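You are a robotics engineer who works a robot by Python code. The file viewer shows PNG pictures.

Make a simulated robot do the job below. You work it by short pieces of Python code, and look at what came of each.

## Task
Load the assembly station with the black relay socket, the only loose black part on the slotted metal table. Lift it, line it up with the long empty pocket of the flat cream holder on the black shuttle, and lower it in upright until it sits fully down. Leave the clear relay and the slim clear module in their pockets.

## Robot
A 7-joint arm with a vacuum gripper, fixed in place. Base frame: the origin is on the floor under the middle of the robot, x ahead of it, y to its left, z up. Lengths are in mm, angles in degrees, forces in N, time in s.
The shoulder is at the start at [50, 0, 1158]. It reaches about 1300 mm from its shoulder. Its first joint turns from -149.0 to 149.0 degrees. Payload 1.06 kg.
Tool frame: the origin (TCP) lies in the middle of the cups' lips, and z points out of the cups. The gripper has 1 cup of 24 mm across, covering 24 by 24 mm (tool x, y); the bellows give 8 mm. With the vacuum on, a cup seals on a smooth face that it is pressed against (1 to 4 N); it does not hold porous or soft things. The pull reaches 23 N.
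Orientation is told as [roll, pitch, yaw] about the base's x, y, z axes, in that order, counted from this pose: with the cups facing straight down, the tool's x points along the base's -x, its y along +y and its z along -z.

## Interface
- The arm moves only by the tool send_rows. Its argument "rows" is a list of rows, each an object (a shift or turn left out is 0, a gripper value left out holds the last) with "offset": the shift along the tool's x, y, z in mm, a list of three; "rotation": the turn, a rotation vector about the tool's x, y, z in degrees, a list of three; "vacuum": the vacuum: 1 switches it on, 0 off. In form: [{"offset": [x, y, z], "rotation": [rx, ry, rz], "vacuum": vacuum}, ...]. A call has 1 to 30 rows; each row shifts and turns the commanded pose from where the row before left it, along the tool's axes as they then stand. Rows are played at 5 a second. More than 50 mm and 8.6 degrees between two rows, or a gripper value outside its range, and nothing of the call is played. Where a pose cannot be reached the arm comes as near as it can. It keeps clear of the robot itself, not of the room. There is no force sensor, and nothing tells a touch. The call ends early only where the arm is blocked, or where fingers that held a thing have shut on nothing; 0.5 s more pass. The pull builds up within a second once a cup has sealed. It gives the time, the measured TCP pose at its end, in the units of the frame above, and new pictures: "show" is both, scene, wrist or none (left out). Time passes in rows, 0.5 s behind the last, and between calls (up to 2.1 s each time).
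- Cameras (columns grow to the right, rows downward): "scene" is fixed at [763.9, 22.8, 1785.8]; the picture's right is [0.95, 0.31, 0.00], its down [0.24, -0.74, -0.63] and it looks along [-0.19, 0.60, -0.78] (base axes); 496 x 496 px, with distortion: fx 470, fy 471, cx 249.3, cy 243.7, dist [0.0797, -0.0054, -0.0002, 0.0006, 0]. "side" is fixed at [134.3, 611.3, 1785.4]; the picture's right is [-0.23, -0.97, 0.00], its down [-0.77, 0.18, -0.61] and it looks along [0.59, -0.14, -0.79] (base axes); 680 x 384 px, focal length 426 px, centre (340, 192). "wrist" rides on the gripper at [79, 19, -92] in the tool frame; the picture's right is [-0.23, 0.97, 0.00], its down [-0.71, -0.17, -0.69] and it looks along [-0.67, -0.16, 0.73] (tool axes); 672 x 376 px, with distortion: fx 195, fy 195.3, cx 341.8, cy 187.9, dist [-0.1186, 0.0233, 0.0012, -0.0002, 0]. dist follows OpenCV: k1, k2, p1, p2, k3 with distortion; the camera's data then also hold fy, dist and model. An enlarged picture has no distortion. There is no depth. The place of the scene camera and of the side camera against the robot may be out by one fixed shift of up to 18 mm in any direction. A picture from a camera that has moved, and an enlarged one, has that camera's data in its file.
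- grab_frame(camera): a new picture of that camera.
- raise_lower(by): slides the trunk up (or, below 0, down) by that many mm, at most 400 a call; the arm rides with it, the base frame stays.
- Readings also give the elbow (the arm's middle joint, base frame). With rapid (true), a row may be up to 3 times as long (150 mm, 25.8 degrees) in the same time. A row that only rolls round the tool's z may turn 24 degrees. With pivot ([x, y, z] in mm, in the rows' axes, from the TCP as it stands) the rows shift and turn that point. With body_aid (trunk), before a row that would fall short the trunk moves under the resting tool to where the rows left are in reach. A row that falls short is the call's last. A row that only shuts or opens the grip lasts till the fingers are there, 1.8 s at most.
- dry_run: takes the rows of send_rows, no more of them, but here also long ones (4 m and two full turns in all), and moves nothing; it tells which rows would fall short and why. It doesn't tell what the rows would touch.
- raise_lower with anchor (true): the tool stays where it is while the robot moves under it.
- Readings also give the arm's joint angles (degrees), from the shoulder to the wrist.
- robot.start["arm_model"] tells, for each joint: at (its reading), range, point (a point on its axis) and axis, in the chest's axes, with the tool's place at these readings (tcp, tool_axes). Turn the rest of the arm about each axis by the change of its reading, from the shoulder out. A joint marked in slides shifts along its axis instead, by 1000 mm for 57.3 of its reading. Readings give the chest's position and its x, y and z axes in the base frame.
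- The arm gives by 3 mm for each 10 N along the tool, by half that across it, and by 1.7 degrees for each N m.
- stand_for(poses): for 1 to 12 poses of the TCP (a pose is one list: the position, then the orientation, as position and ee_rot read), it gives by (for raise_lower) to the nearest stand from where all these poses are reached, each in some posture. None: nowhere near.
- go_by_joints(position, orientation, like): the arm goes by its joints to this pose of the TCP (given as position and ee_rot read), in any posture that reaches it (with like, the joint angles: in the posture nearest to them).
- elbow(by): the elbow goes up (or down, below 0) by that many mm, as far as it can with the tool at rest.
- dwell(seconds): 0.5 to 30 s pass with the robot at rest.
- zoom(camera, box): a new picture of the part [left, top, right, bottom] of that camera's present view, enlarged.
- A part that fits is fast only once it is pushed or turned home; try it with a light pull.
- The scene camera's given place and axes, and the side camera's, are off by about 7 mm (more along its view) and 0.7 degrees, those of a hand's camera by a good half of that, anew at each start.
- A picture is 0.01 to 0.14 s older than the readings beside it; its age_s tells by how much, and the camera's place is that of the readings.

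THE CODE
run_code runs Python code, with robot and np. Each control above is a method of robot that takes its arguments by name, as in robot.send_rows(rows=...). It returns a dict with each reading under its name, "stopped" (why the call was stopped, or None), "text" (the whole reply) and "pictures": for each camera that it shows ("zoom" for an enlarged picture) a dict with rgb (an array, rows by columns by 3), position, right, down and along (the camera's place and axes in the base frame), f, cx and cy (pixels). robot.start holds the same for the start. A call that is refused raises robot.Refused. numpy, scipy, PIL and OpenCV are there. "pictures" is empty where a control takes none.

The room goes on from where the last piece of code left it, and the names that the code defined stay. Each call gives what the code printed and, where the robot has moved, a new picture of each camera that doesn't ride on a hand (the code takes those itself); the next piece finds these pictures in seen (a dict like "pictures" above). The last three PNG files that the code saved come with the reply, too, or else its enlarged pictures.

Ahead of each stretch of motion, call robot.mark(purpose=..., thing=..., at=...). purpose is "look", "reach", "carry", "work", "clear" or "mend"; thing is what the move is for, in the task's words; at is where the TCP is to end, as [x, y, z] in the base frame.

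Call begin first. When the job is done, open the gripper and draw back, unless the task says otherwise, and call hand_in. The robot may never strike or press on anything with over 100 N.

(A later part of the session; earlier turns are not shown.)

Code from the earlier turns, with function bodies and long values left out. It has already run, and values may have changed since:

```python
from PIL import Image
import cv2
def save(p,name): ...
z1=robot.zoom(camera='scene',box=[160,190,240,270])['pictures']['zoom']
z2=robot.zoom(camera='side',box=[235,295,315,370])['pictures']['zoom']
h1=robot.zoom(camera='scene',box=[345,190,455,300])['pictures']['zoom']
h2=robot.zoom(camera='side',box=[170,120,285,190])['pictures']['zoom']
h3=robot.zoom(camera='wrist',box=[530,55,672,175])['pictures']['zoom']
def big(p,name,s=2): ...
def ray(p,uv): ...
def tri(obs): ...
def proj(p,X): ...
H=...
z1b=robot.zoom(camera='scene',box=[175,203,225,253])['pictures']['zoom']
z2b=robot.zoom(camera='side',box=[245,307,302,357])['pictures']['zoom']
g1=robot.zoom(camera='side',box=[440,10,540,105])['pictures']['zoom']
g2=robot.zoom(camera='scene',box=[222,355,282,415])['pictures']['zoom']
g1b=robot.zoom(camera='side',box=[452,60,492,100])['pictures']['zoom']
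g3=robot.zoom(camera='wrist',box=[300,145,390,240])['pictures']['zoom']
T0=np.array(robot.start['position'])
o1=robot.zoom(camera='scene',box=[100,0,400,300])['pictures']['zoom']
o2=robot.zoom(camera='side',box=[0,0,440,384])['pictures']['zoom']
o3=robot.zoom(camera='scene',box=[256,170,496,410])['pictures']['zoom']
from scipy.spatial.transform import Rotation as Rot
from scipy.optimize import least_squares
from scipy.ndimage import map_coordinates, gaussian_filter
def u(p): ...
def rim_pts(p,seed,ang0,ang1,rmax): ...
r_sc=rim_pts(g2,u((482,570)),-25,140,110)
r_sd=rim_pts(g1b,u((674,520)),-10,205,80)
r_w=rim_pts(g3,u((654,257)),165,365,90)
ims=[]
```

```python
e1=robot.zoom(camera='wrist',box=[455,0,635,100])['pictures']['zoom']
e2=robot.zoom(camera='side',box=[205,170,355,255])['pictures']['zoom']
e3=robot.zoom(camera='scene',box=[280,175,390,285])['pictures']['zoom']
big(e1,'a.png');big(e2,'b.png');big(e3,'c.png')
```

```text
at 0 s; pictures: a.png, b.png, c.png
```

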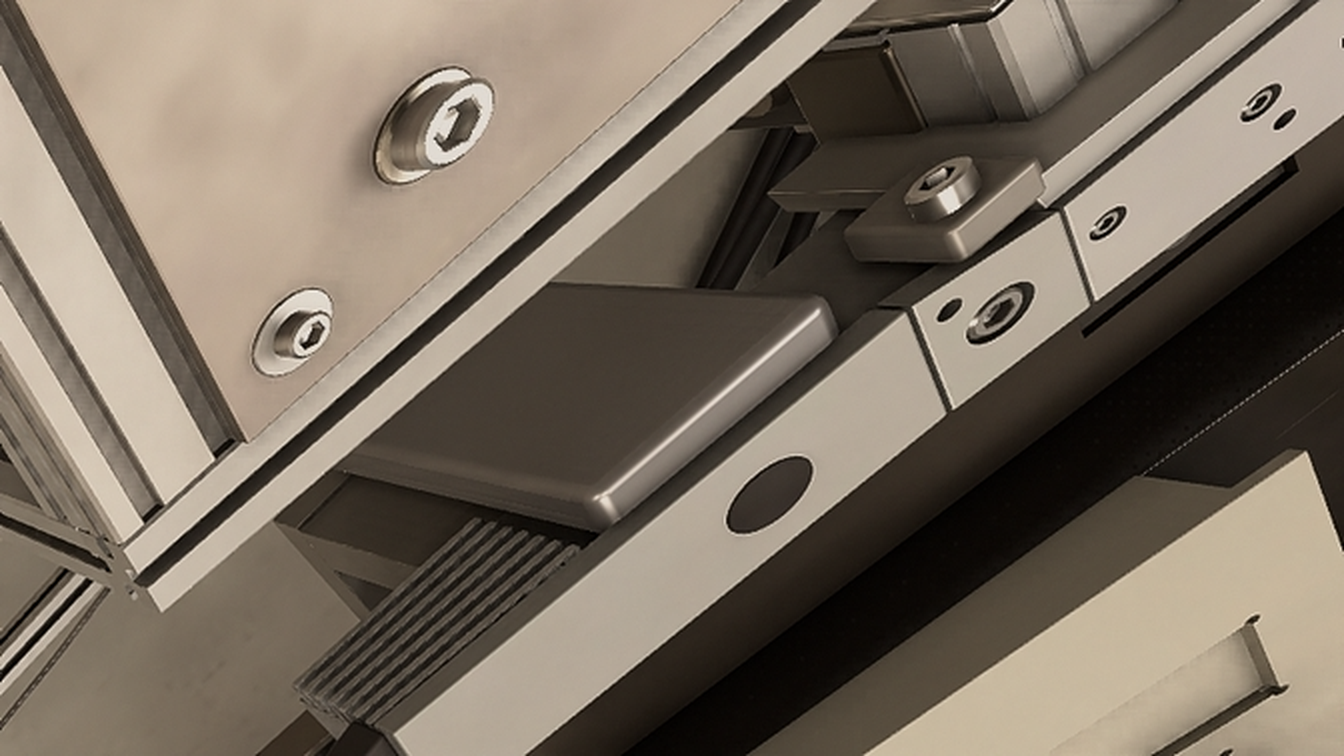

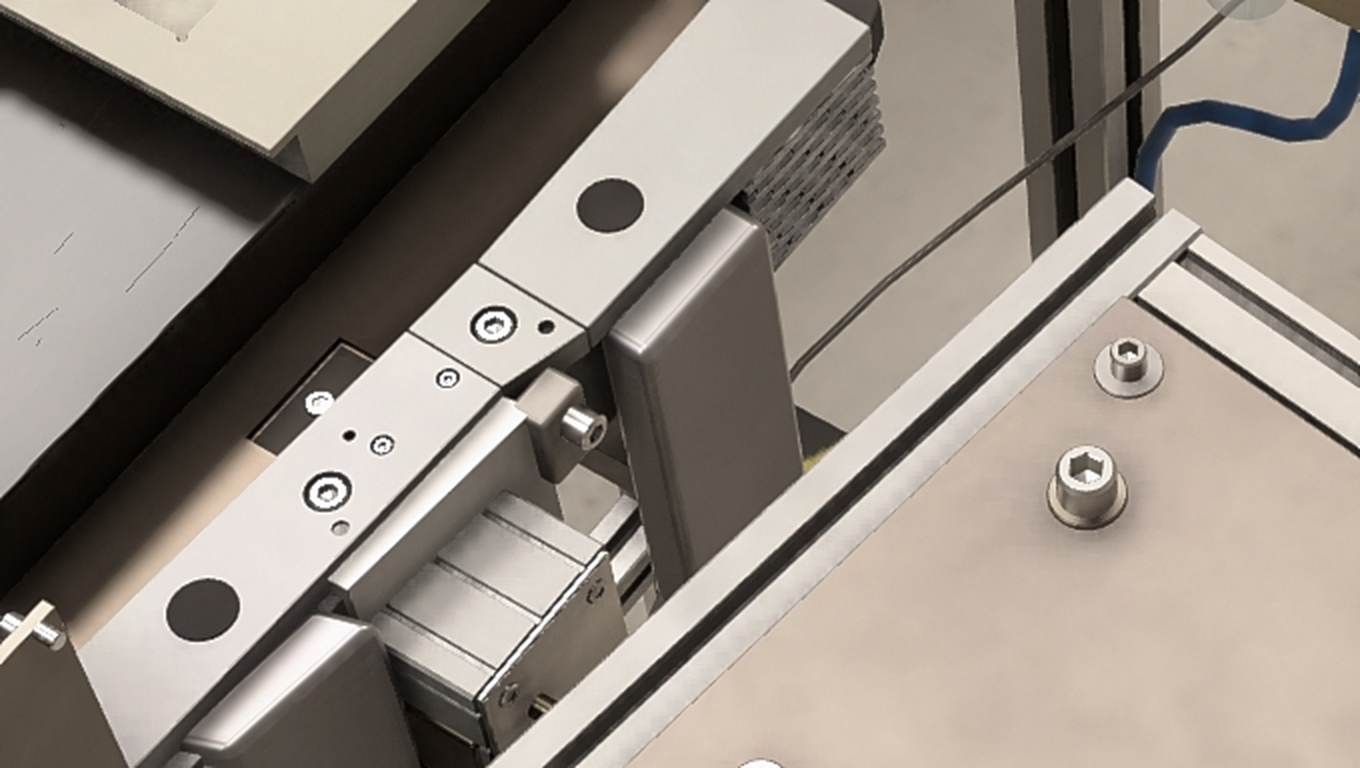

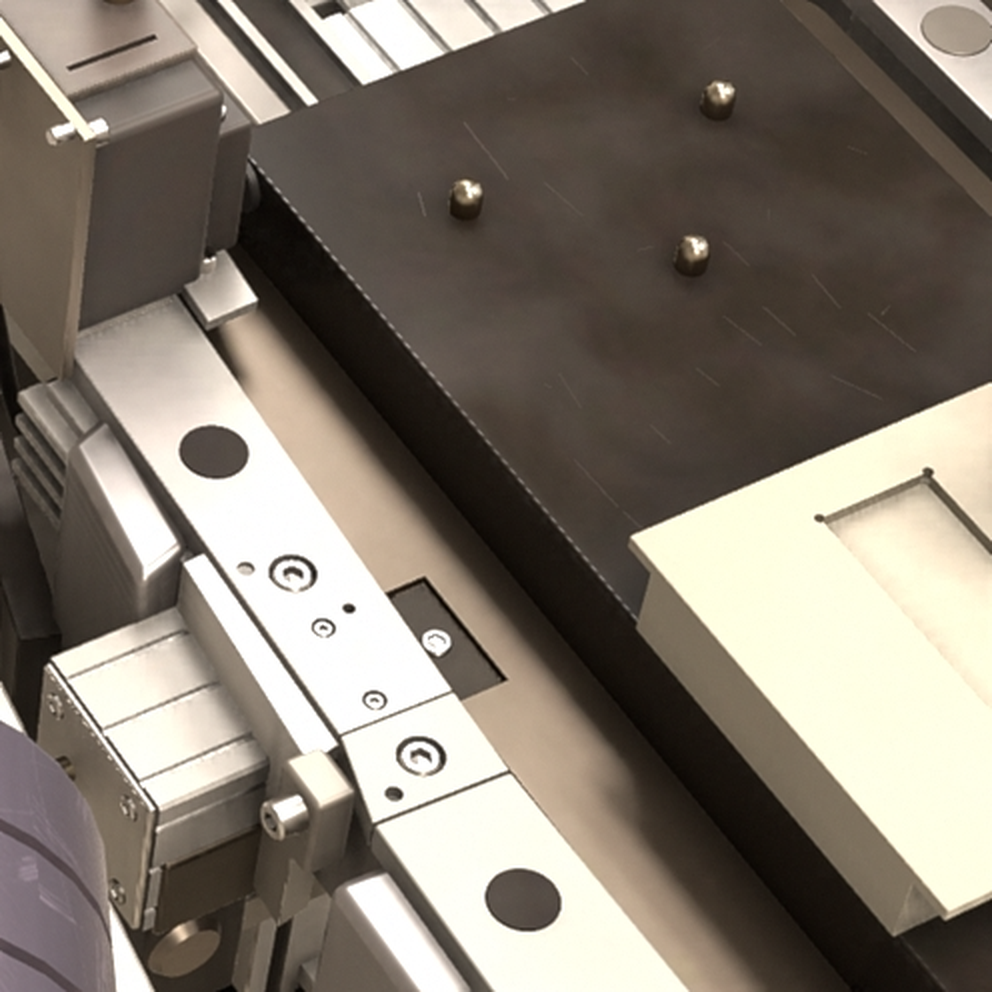

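```python
R0=np.diag([-1.,1,-1])
def toolR(e): return Rot.from_euler('xyz',e,degrees=True).as_matrix()@R0
POSES={0:(T0,toolR(robot.start['ee_rot']))}
def tag(ps,cam,k):
    for p in ps: p['cam']=cam;p['k']=k
tag([z1,z1b,h1,g2,o1,o3,e3],'scene',0);tag([z2,z2b,h2,g1,g1b,o2,e2],'side',0);tag([h3,g3,e1],'wrist',0)
OBS=[]  # name,pic,uv,sigma px
def add(n,*a,s=.6):
    for p,q in zip(a[::2],a[1::2]): OBS.append((n,p,u(q),s))
for k,v in H.items(): add(k,h1,v[0],h2,v[1],h3,v[2])
SF={'t1':[(228,345),(775,494)],'t2':[(308,480),(887,334)],'t3':[(643,195),(441,265)],'t4':[(681,256),(495,195)],'t5':[(720,315),(546,123)],
'm1':[(262,349),(764,459)],'m2':[(343,485),(877,299)],'m3':[(685,204),(433,222)],'m4':[(723,264),(486,153)],'m5':[(763,325),(539,83)],
'd1':[(149,504),(874,602)],'d2':[(174,548),(911,549)],'d3':[(199,593),(947,497)],'d4':[(225,638),(983,445)],
'd5':[(780,266),(359,261)],'d6':[(807,308),(397,212)],'d7':[(834,351),(434,163)],'d8':[(861,394),(471,114)],
'w1':[(426,458),(711,409)],'w4':[(447,493),(739,370)],
'c1':[(97,498),(892,653)],'c2':[(199,674),(1034,439)],'c3':[(806,232),(308,267)],'c4':[(915,398),(459,69)],'b2':[(221,832),(1051,513)]}
for k,v in SF.items(): add(k,z1b,v[0],z2b,v[1],s=1.2 if k[0] in 'cb' else .6)
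add('dot1',e1,(769,494),e2,(610,205),e3,(523,899)); add('dot2',e2,(203,609),e3,(214,451))
add('h1',e1,(949,310),e2,(546,327),e3,(394,794)); add('h2',e1,(1285,119),e2,(349,436),e3,(349,608))
add('s1',e1,(999,313),e2,(494,324),e3,(421,756)); add('s2',e1,(1107,222),e2,(448,378),e3,(374,700)); add('s3',e1,(1260,103),e2,(382,445),e3,(323,628)); add('s4',e2,(327,491),e3,(293,573))
add('bolt1',e1,(312,334),e2,(1128,349),s=1); add('bolt2',e1,(459,123),e2,(1086,467),s=1)
add('blue',g3,(522,571),g1,(226,536),s=2); add('knob',g3,(849,379),o2,(781,206),s=2)
add('guard',o3,(683,876),o2,(647,272),s=1.5)
RIMS=[(g2,r_sc),(g1b,r_sd),(g3,r_w)]
CI={'scene':0,'side':1,'wrist':2}
def camR(p):
    M=np.array([p['right'],p['down'],p['along']]).T; U,_,V=np.linalg.svd(M); return U@V
def cam(p,C,DP=None):
    c=C[CI[p['cam']]]
    if '_R' not in p: p['_R']=camR(p)
    R=p['_R']; o=p['position']+R@c[:3]; R=R@Rot.from_rotvec(np.radians(c[3:6])).as_matrix()
    if p['cam']=='wrist' and DP is not None and p['k'] in DP:
        d=DP[p['k']]; Q=Rot.from_rotvec(np.radians(d[3:])).as_matrix(); T=POSES[p['k']][0]
        o=T+d[:3]+Q@(o-T); R=Q@R
    return o,R
def tool(k,DP):
    T,R=POSES[k]; d=DP.get(k,np.zeros(6)); return T+d[:3],Rot.from_rotvec(np.radians(d[3:])).as_matrix()@R
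def pj(p,oR,X):
    v=(np.atleast_2d(X)-oR[0])@oR[1]; return np.c_[p['cx']+p['f']*v[:,0]/v[:,2],p['cy']+p['f']*v[:,1]/v[:,2]]
def rays(p,oR,uv):
    uv=np.atleast_2d(uv); return np.c_[(uv[:,0]-p['cx'])/p['f'],(uv[:,1]-p['cy'])/p['f'],np.ones(len(uv))]@oR[1].T
def onz(p,uv,z):
    oR=cam(p,C,DP); d=rays(p,oR,uv); return oR[0]+d*((z-oR[0][2])/d[:,2])[:,None]
FLAT=[['A','B','C','D','P1','P2','P3','P4'],['dot1','dot2','h1','h2','s1','s2','s3','s4'],['d1','d2','d3','d4','d5','d6','d7','d8','w1','w4']]
PT={}
def bundle(sp=.3,sr=.08):
    global C,DP,PT
    names=sorted({o[0] for o in OBS}); names=[n for n in names if sum(o[0]==n for o in OBS)>1]; ix={n:i for i,n in enumerate(names)}
    X0=np.array([PT[n] if n in PT else tri([(o[1],o[2]) for o in OBS if o[0]==n])[0] for n in names])
    ks=sorted(POSES); G={}
    for o in OBS:
        if o[0] in ix: G.setdefault(id(o[1]),[]).append(o)
    G=[(g[0][1],[ix[o[0]] for o in g],np.array([o[2] for o in g]),np.array([o[3] for o in g])) for g in G.values()]
    def un(x): return x[:18].reshape(3,6),x[18:21],dict(zip(ks,x[21:21+6*len(ks)].reshape(-1,6))),x[21+6*len(ks):].reshape(-1,3)
    def res(x,parts=False):
        C,sh,DP,X=un(x); r=[]; rr=[]
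        for p,i,uv,s in G: r.append(((pj(p,cam(p,C,DP),X[i])-uv)/s[:,None]).ravel())
        for p,q in RIMS:
            oR=cam(p,C,DP); T,R=tool(p['k'],DP); d=rays(p,oR,q)@R; o=(oR[0]-T)@R
            P=o+d*((-.2-o[2])/d[:,2])[:,None]; rr.append((np.hypot(P[:,0],P[:,1])-12)/.35)
        pr=[]
        for c,p in ((0,z1),(1,z2)): pr+= [(C[c,:3]-camR(p).T@sh)/np.array([4,4,7]),C[c,3:]/.45]
        pr+=[sh/8,C[2,:3]/np.array([2.5,2.5,4]),C[2,3:]/.25]
        for d in DP.values(): pr+=[d[:3]/sp,d[3:]/sr]
        for f in FLAT:
            z=X[[ix[n] for n in f if n in ix],2]; pr.append((z-z.mean())/.25)
        if parts: return r,rr,pr
        return np.concatenate(r+rr+pr)
    x0=np.r_[np.zeros(21+6*len(ks)),X0.ravel()]
    if PT: x0[:18]=C.ravel()
    s=least_squares(res,x0,loss='soft_l1',f_scale=2,x_scale='jac')
    C,sh,DP,X=un(s.x); PT=dict(zip(names,X)); cov=np.linalg.pinv(s.jac.T@s.jac); sd=un(np.sqrt(np.diag(cov)))
    r,rr,pr=res(s.x,True)
    print('cost',round(s.cost,1),'C\n',C,'\nshift',sh,'DP',DP)
    for (p,i,uv,sg),q in zip(G,r):
        q=q.reshape(-1,2); print(p['cam'],p['k'],len(i),'rms',round(float(np.sqrt((q**2).mean())),2),[(names[j],e.round(1).tolist()) for j,e in zip(i,q) if np.abs(e).max()>2.5])
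    print('rim',[(round(float(np.median(q)*.35),2),round(float(q.std()*.35),2)) for q in rr])
    return dict(zip(names,sd[3]))
SD=bundle()
for n in PT: print(n,PT[n],SD[n])
```

```text
cost 47.0 C
 [[ -0.84  -2.12   1.93  -0.13   0.46   0.18]
 [ 12.05 -14.43  19.47   0.03   0.22  -0.05]
 [ -1.5    4.49  -2.46  -0.03  -0.02  -0.12]] 
shift [ 4.41 -7.4   4.44] DP {0: array([-0.01,  0.01, -0.01, -0.02, -0.  ,  0.01])}
scene 0 8 rms 0.58 []
side 0 8 rms 0.56 []
wrist 0 8 rms 1.53 [('P4', [4.7, 3.0])]
scene 0 25 rms 0.36 []
side 0 25 rms 0.38 []
wrist 0 8 rms 0.24 []
side 0 10 rms 0.33 []
scene 0 8 rms 0.29 []
wrist 0 2 rms 0.48 []
side 0 1 rms 0.52 []
side 0 2 rms 0.53 []
scene 0 1 rms 0.18 []
rim [(0.02, 0.05), (0.02, 0.13), (0.02, 0.23)]
A [ 814.35  705.68 1036.25] [2.11 2.98 1.8 ]
B [ 836.42  727.35 1036.15] [2.25 3.13 1.81]
C [ 899.78  664.01 1036.22] [2.32 2.8  1.8 ]
D [ 877.91  642.24 1036.25] [2.17 2.65 1.79]
P1 [ 773.61  686.31 1036.33] [1.95 2.84 1.79]
P2 [ 887.87  800.81 1036.05] [2.64 3.62 1.84]
P3 [ 970.86  717.18 1036.18] [2.79 3.2  1.82]
P4 [ 857.    603.32 1035.96] [1.99 2.42 1.78]
b2 [432.74 609.1  963.7 ] [2.15 2.58 2.32]
blue [1186.18   40.41  913.91] [17.73  8.03 14.54]
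bolt1 [707.64 487.23 979.26] [1.39 1.77 2.16]
bolt2 [672.51 505.41 983.09] [1.38 1.86 2.12]
c1 [411.81 629.93 990.57] [2.26 2.7  2.19]
c2 [432.78 609.33 991.16] [2.13 2.56 2.14]
c3 [473.67 692.22 990.58] [2.18 2.99 2.22]
c4 [494.37 671.38 991.44] [2.06 2.85 2.17]
d1 [417.92 630.89 990.87] [2.23 2.69 2.14]
d2 [423.09 625.67 990.92] [2.2  2.65 2.14]
d3 [428.25 620.5  990.88] [2.16 2.62 2.13]
d4 [433.46 615.32 990.88] [2.13 2.58 2.12]
d5 [472.83 686.02 991.  ] [2.16 2.94 2.16]
d6 [477.96 680.86 991.  ] [2.13 2.91 2.15]
d7 [483.13 675.72 990.97] [2.1  2.87 2.14]
d8 [488.3  670.53 991.  ] [2.07 2.84 2.14]
dot1 [770.1  609.05 995.14] [1.77 2.41 2.  ]
dot2 [672.1  718.7  995.15] [1.96 3.05 2.02]
guard [956.53 448.27 958.81] [3.02 3.34 5.89]
h1 [736.07 629.51 994.97] [1.75 2.52 2.  ]
h2 [714.28 680.47 994.98] [1.87 2.83 2.01]
knob [1096.54  213.05  908.11] [18.5   2.68 18.13]
m1 [ 430.14  639.88 1011.6 ] [2.19 2.71 2.02]
m2 [ 446.04  624.15 1011.56] [2.09 2.6  1.98]
m3 [ 467.09  674.37 1011.81] [2.13 2.86 2.03]
m4 [ 474.23  667.25 1011.68] [2.09 2.82 2.02]
m5 [ 481.58  660.04 1011.64] [2.05 2.77 2.  ]
s1 [739.75 642.08 995.  ] [1.79 2.6  2.  ]
s2 [725.9  654.96 994.97] [1.81 2.67 2.  ]
s3 [709.8  672.74 994.93] [1.84 2.78 2.01]
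s4 [699.16 687.05 995.  ] [1.88 2.86 2.01]
t1 [ 426.08  639.38 1011.24] [2.2  2.71 2.03]
t2 [ 441.89  623.8  1011.18] [2.11 2.6  1.99]
t3 [ 461.92  674.22 1011.55] [2.15 2.87 2.04]
t4 [ 469.12  667.01 1011.36] [2.11 2.82 2.02]
t5 [ 476.48  659.9  1011.63] [2.07 2.77 2.  ]
w1 [445.03 646.56 991.01] [2.16 2.74 2.14]
w4 [449.08 642.6  990.87] [2.13 2.72 2.14]
at 0 s; pictures: none, as the robot has not moved
```

```python
def plane(p,a,b):
    oR=cam(p,C,DP); d=rays(p,oR,[u(a),u(b)]); n=np.cross(*d); return oR[0],n/np.linalg.norm(n)
o,n=plane(o2,(30,485),(400,768))
oR=cam(o1,C,DP)
Sc=np.mean([PT['d%d'%i] for i in range(1,9)],0); nb=np.array([-1,1,0])/2**.5
for q in ((135,492),(520,368),(790,282)):
    d=rays(o1,oR,u(q))[0]; X=oR[0]+d*((o-oR[0])@n)/(d@n); print('bar',X,(X-Sc)@nb)
print([(X,(X-Sc)@nb) for X in onz(o1,[u((165,672)),u((450,577))],965)])
CMD={'p':np.array([704.7,219.6,1278.6]),'R':toolR([0,0,0])}
def mkrows(poses,vac=None):
    p,R=CMD['p'],CMD['R'];rows=[]
    for q,Q in poses:
        r={'offset':(R.T@(q-p)).tolist(),'rotation':np.degrees(Rot.from_matrix(R.T@Q).as_rotvec()).tolist()}
        if vac is not None: r['vacuum']=vac
        rows.append(r);p,R=q,Q
    return rows
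def ease(n): t=np.arange(1,n+1)/n; return t*t*(3-2*t)
def bez(P,n):
    P=np.array(P,float);t=np.linspace(0,1,500)[:,None]
    from math import comb
    m=len(P)-1;B=sum(comb(m,i)*t**i*(1-t)**(m-i)*P[i] for i in range(m+1))
    s=np.r_[0,np.cumsum(np.linalg.norm(np.diff(B,axis=0),axis=1))];s/=s[-1]
    return np.array([np.interp(ease(n),s,B[:,j]) for j in range(3)]).T
ax=np.array([np.cos(np.radians(45.15)),np.sin(np.radians(45.15)),0])
G=Sc-1.5*ax; hov=G+[0,0,45]
n=19
pts=bez([CMD['p'],CMD['p']+(hov-CMD['p'])*[.5,.5,.25],hov+[0,0,110],hov],n)
yaws=58.5*np.minimum(1,np.r_[ease(n-2),1,1])
path1=[(q,toolR([0,0,y])) for q,y in zip(pts,yaws)]
rows=mkrows(path1)
print(G,[round(np.linalg.norm(r['offset'])) for r in rows])
print(robot.dry_run(rows=rows+[{'offset':[0,0,50]}])['text'])
print(robot.stand_for(poses=[[*G,0,0,58.5],[857,685,1055,0,0,-31.5],[857,685,1130,0,0,-31.5]])['text'])
```

```text
bar [ 304.35  709.43 1118.73] 146.73302448575782
bar [ 503.95  908.07 1122.05] 146.04967113021476
bar [ 663.67 1066.97 1123.89] 145.47276293901967
[(array([305.56, 694.88, 965.  ]), np.float64(135.58212251518395)), (array([468.68, 851.15, 965.  ]), np.float64(130.7417064757749))]
[452.06 649.62 990.94] [5, 13, 21, 27, 33, 38, 41, 44, 45, 46, 45, 44, 41, 38, 33, 27, 21, 13, 5]
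would fall short: row 4, 5, 6, 7, 8, 9, 10, 11, 12 (row 4: the arm would meet the robot's body; short by 28.0 mm and 3.0 degrees; another posture of the arm reaches the last pose; with body_aid the robot looks for a place from which the rows are in reach)
by: None
at 0 s; pictures: scene, side
```

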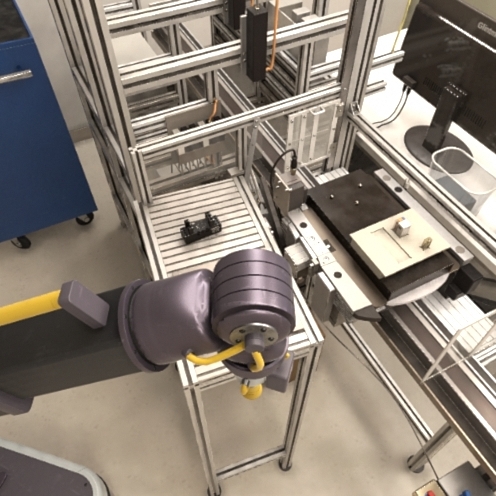

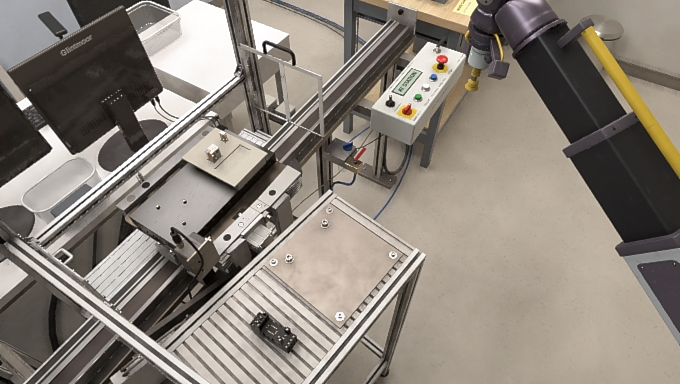

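```python
def dr(poses): return robot.dry_run(rows=mkrows(poses))['text']
for y in (-121.5,-60,-31.5,0,30,58.5,100,148.5):
    print(y,'pick',robot.stand_for(poses=[[*G,0,0,y]])['text'],'| place',robot.stand_for(poses=[[857,685,1055,0,0,y]])['text'],'| above',robot.stand_for(poses=[[857,685,1130,0,0,y]])['text'])
print(dr([(q,toolR([0,0,0])) for q in pts]))
print(dr([(q,toolR([0,0,-y*31.5/58.5])) for q,y in zip(pts,yaws)]))
```

```text
-121.5 pick by: None | place by: None | above by: None
-60 pick by: 0.0 | place by: None | above by: None
-31.5 pick by: 0.0 | place by: None | above by: None
0 pick by: 0.0 | place by: None | above by: None
30 pick by: 0.0 | place by: None | above by: None
58.5 pick by: 0.0 | place by: None | above by: None
100 pick by: 0.0 | place by: None | above by: None
148.5 pick by: 0.0 | place by: None | above by: None
every row is in reach
every row is in reach
at 0 s; pictures: scene, side
```

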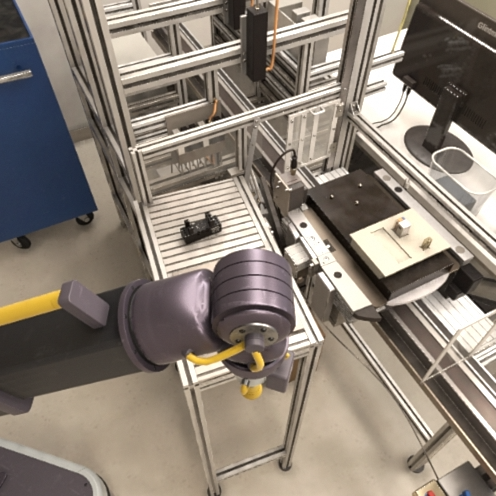

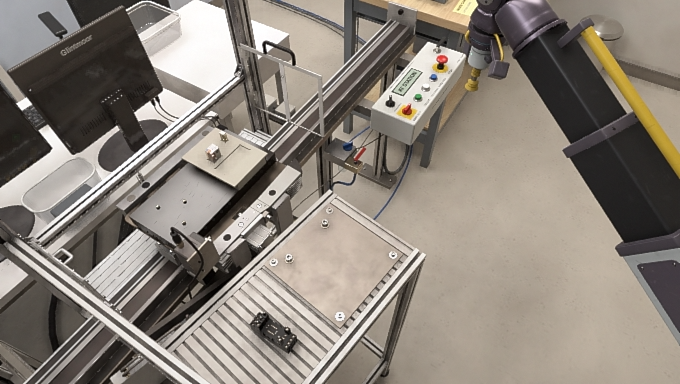

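```python
for y in (-90,-60,-31.5,0,30,58.5,90):
    print(y,dr([(np.array([750,500,1150.]),toolR([0,0,0])),(np.array([857,685,1130.]),toolR([0,0,y])),(np.array([857,685,1050.]),toolR([0,0,y]))]))
for r in (900,950,1000,1020,1040,1060):
    a=np.arctan2(685,807); print(r,robot.stand_for(poses=[[50+r*np.cos(a),r*np.sin(a),1055,0,0,0]])['text'])
```

```text
-90 every row is in reach
-60 every row is in reach
-31.5 every row is in reach
0 every row is in reach
30 every row is in reach
58.5 every row is in reach
90 every row is in reach
900 by: 0.0
950 by: 0.0
1000 by: 0.0
1020 by: 0.0
1040 by: None
1060 by: None
at 0 s; pictures: scene, side
```

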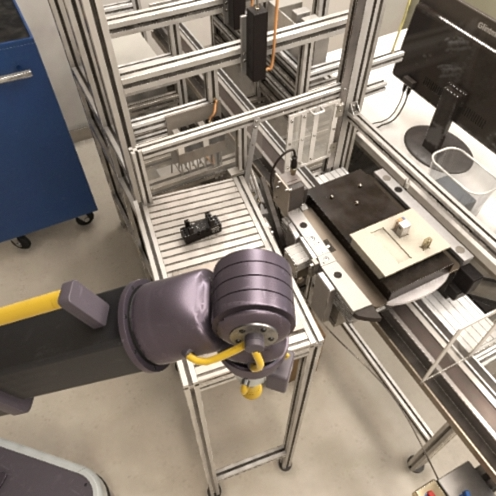

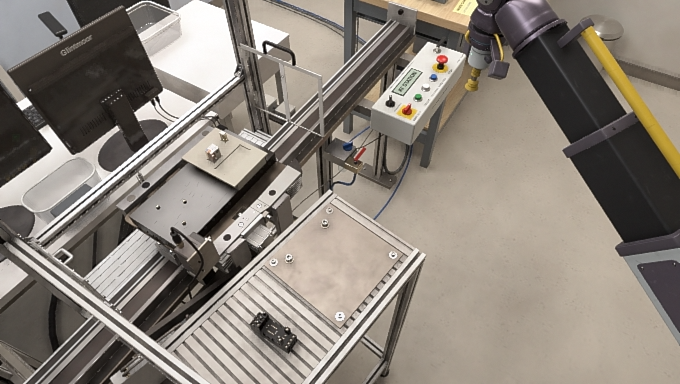

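```python
n=19
pts=bez([CMD['p'],CMD['p']+(hov-CMD['p'])*[.4,.4,.5],hov+[0,0,90],hov],n)
yaws=58.5*np.r_[ease(n-1),1]**1.3
path1=[(q,toolR([0,0,y])) for q,y in zip(pts,yaws)]
print(pts, np.diff(yaws))
print(dr(path1+[(G,toolR([0,0,58.5]))]))
Pk=np.mean([PT[k] for k in 'ABCD'],0)
cp=bez([G+[0,0,20],G+[0,0,170],Pk+[0,0,130],Pk+[0,0,42]],18)
print(dr([path1[8],path1[14],path1[-1],(G,toolR([0,0,58.5]))]+[(q,toolR([0,0,58.5-90*t])) for q,t in zip(cp,ease(18))]))
```

```text
[[ 702.73  222.96 1276.25]
 [ 697.06  232.61 1269.7 ]
 [ 688.01  248.   1259.81]
 [ 675.92  268.58 1247.52]
 [ 661.13  293.76 1233.68]
 [ 644.05  322.83 1219.02]
 [ 625.13  355.04 1204.07]
 [ 604.85  389.56 1189.18]
 [ 583.72  425.52 1174.52]
 [ 562.28  462.01 1160.12]
 [ 541.08  498.11 1145.92]
 [ 520.66  532.85 1131.74]
 [ 501.64  565.24 1117.32]
 [ 484.63  594.18 1102.34]
 [ 470.39  618.42 1086.45]
 [ 459.85  636.36 1069.56]
 [ 453.95  646.4  1052.92]
 [ 452.19  649.4  1040.47]
 [ 452.06  649.62 1035.94]] [0.6  1.26 1.98 2.72 3.43 4.06 4.59 4.99 5.25 5.34 5.25 4.98 4.51 3.84
 2.98 1.92 0.68 0.  ]
every row is in reach
every row is in reach
at 0 s; pictures: scene, side
```

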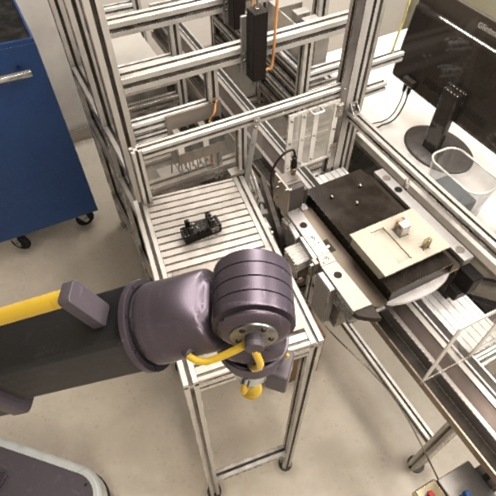

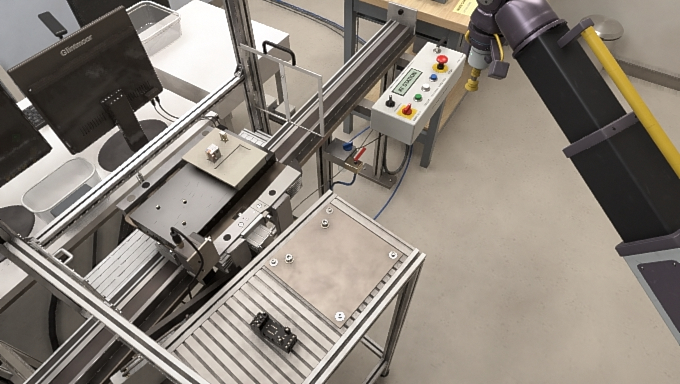

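```python
LOG=[]
def go(poses,vac=None,show='wrist'):
    r=robot.send_rows(rows=mkrows(poses,vac),show=show)
    CMD['p'],CMD['R']=np.array(poses[-1][0]),poses[-1][1]
    print(r['text']);print('stopped',r['stopped'],'cmd',CMD['p']);LOG.append((dict(CMD),r));return r
robot.mark(purpose='reach',thing='black relay socket',at=G.round(1).tolist())
r1=go(path1)
w1=r1['pictures']['wrist'];print({k:v for k,v in w1.items() if k!='rgb'})
a1=robot.zoom(camera='wrist',box=[270,85,415,195])['pictures']['zoom']
a2=robot.zoom(camera='scene',box=[165,180,237,252])['pictures']['zoom']
big(w1,'a.png');big(a1,'b.png');big(a2,'c.png')
```

```text
clock: 4.2
position: [450.3, 649.7, 1034.8]
ee_rot: [-0.1, 0.0, 58.5]
joint angles: [-58.4, 95.3, 8.2, 8.2, -0.1, -95.3, -0.1]
elbow: [399.1, 566.8, 1216.2]
joints allow a turn about the tool's z of: [170.0, -170.0]
trunk travel left (down, up): [-653.0, 57.0]
chest position: [0.1, 0.3, 1157.5]
chest axes: [[1.0, 0.0, 0.0], [0.0, 1.0, -0.0002], [0.0, 0.0002, 1.0]]
stopped None cmd [ 452.06  649.62 1035.94]
{'position': array([ 393.2,  591. , 1128.5]), 'right': array([-0.71,  0.71, -0.  ]), 'down': array([0.51, 0.52, 0.68]), 'along': array([ 0.48,  0.48, -0.73]), 'f': 195.0, 'cx': 341.8, 'cy': 187.9, 'fy': 195.3, 'dist': array([-0.12,  0.02,  0.  , -0.  ,  0.  ]), 'model': 'radial', 'age_s': 0.017}
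at 4 s; pictures: scene, side, a.png, b.png, c.png
```

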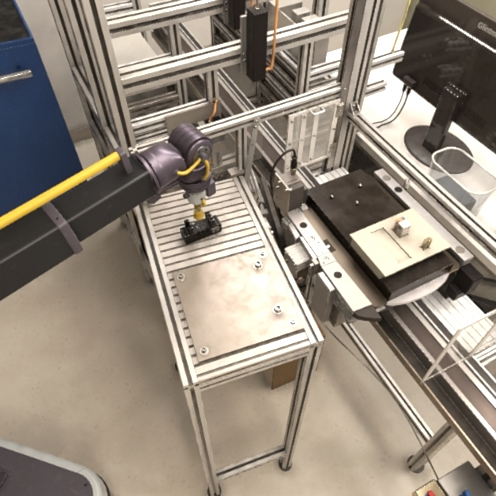

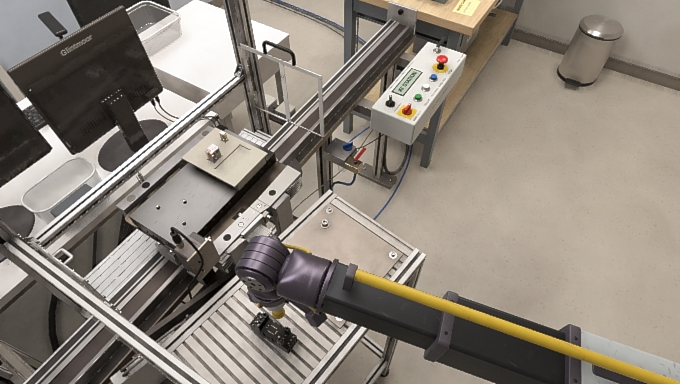

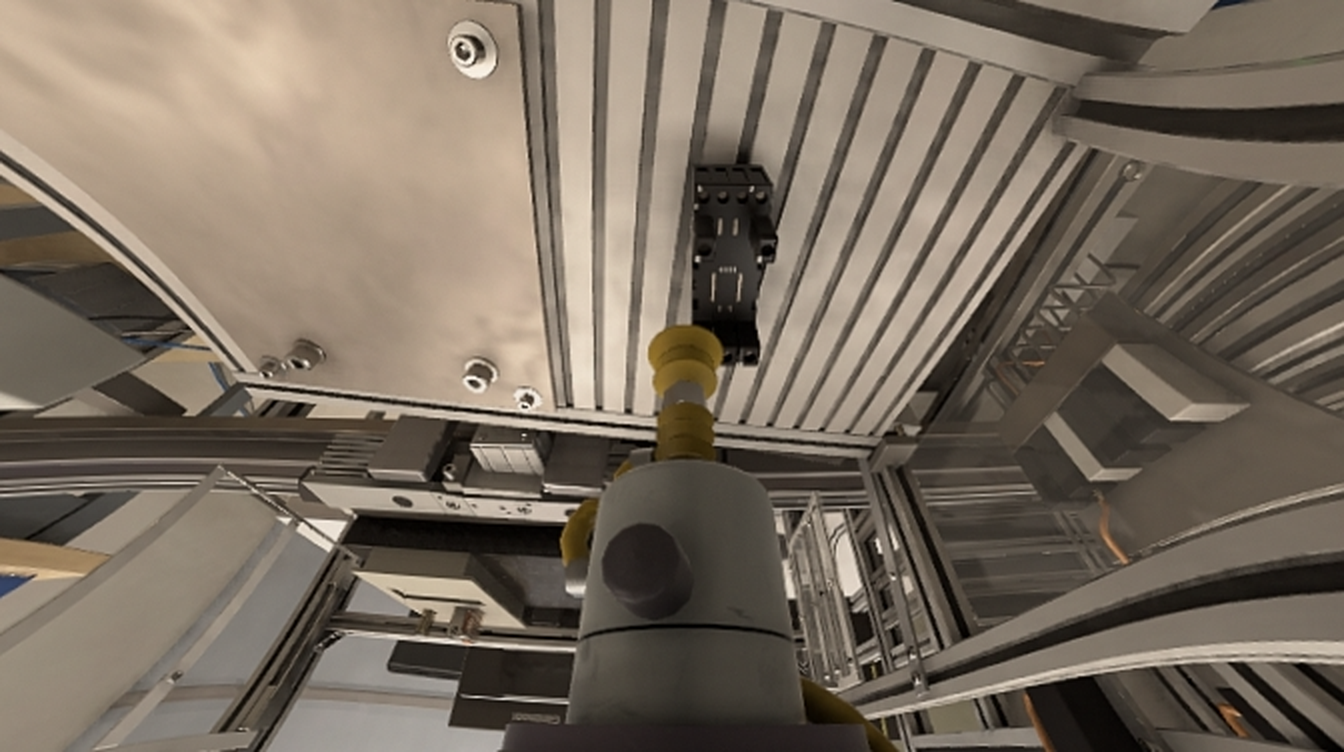

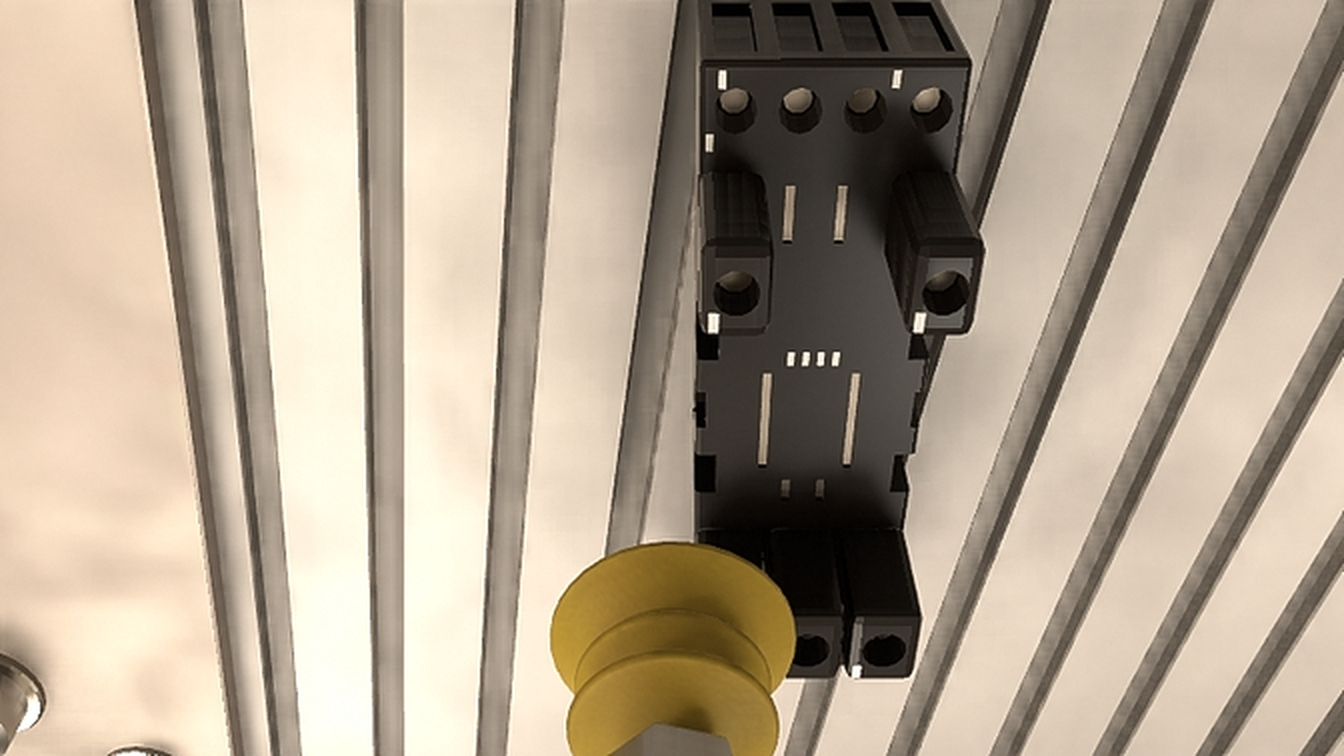

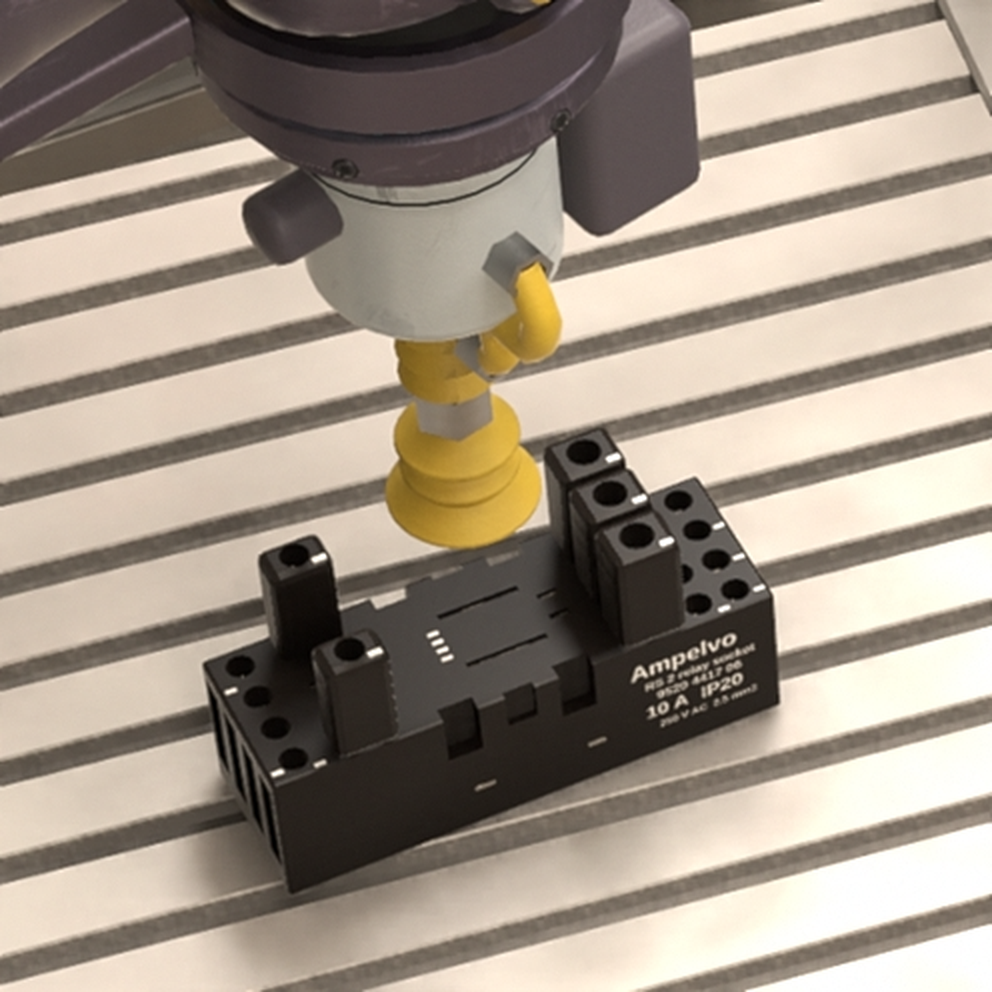

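```python
a3=robot.zoom(camera='side',box=[245,298,310,355])['pictures']['zoom']
a4=robot.zoom(camera='wrist',box=[120,160,290,330])['pictures']['zoom']
a5=robot.zoom(camera='scene',box=[235,245,320,330])['pictures']['zoom']
big(a3,'a.png');big(a4,'b.png');big(a5,'c.png')
```

```text
at 4 s; pictures: a.png, b.png, c.png
```

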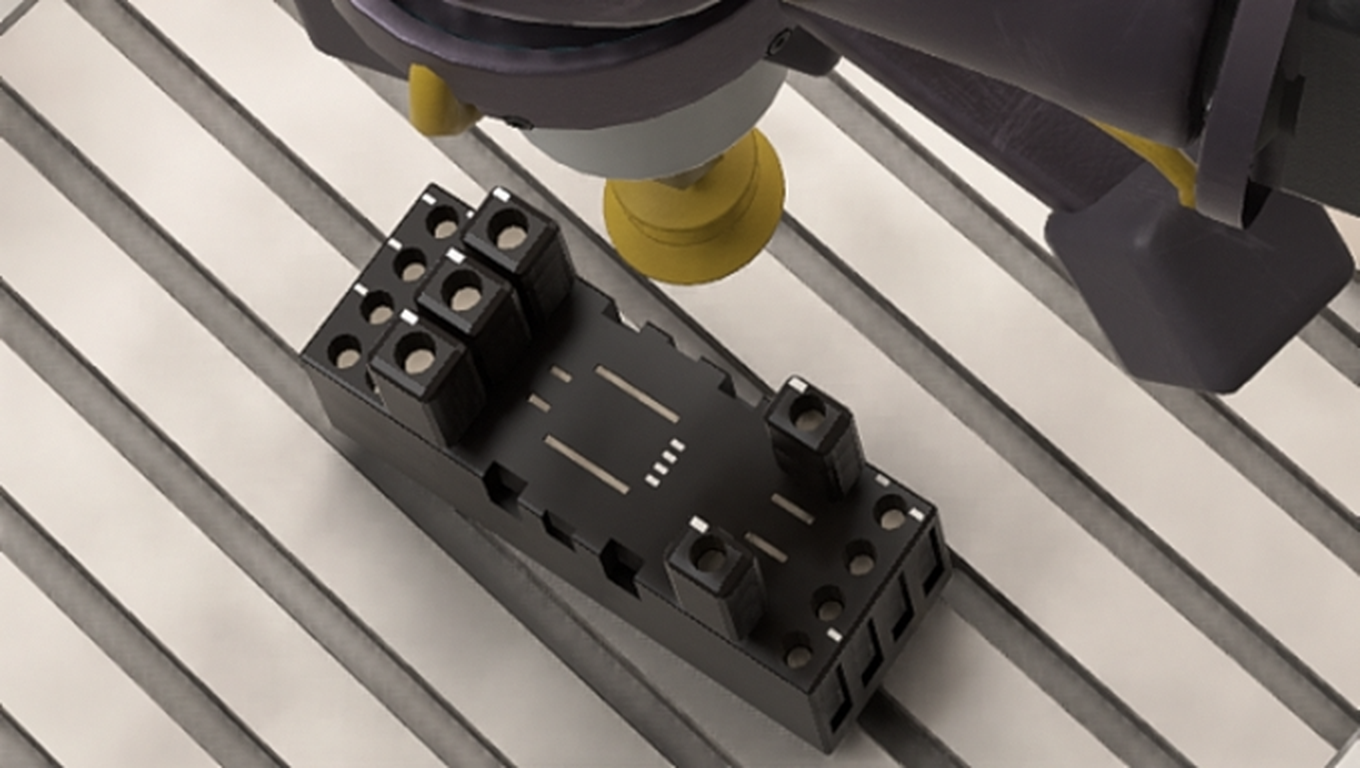

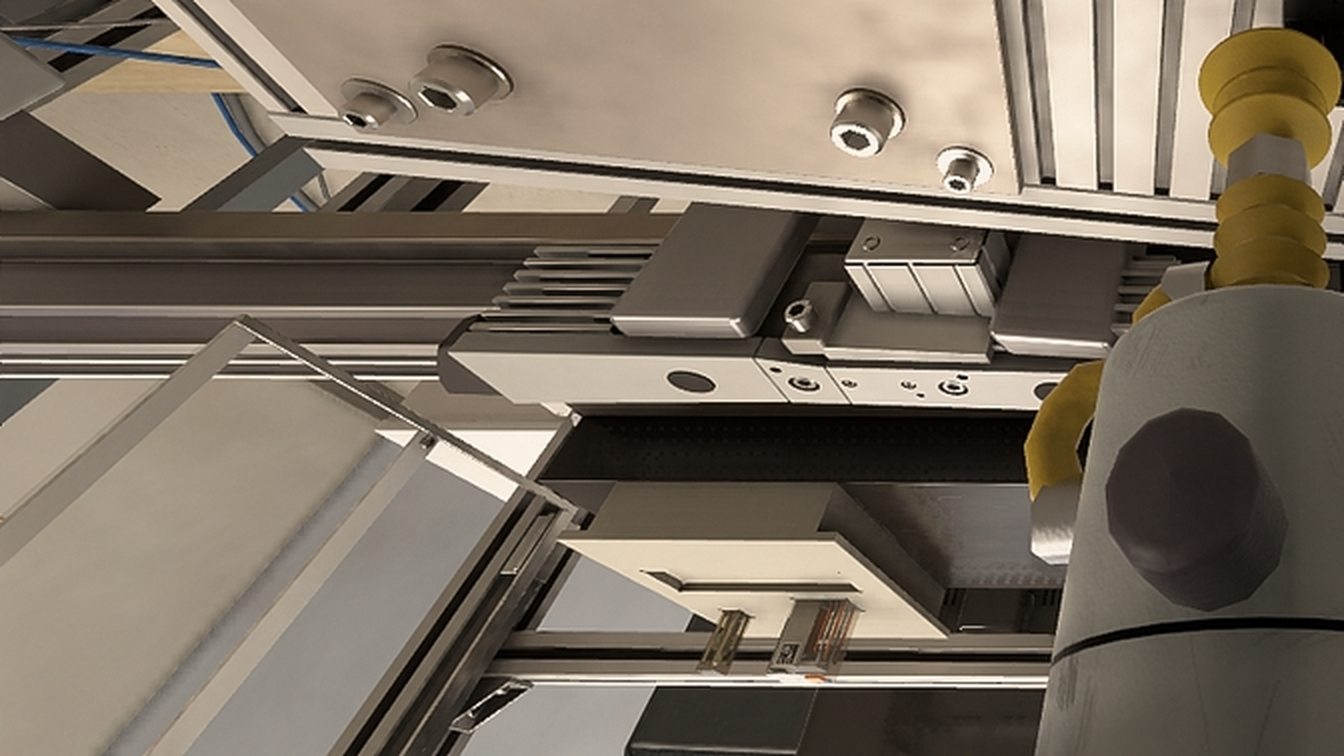

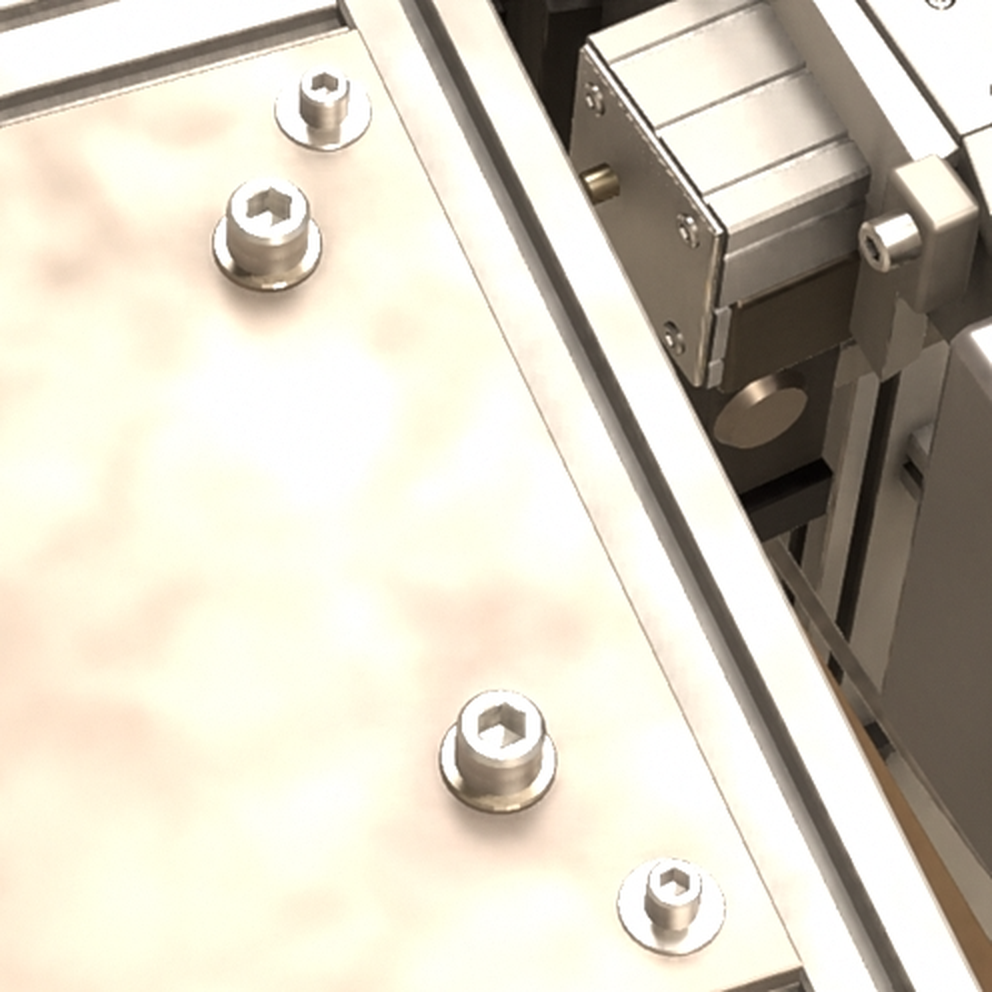

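```python
a6=robot.zoom(camera='wrist',box=[170,240,280,315])['pictures']['zoom']
a7=robot.zoom(camera='wrist',box=[320,72,410,190])['pictures']['zoom']
a8=robot.zoom(camera='wrist',box=[122,160,280,215])['pictures']['zoom']
big(a6,'a.png');big(a7,'b.png');big(a8,'c.png')
```

```text
at 4 s; pictures: a.png, b.png, c.png
```

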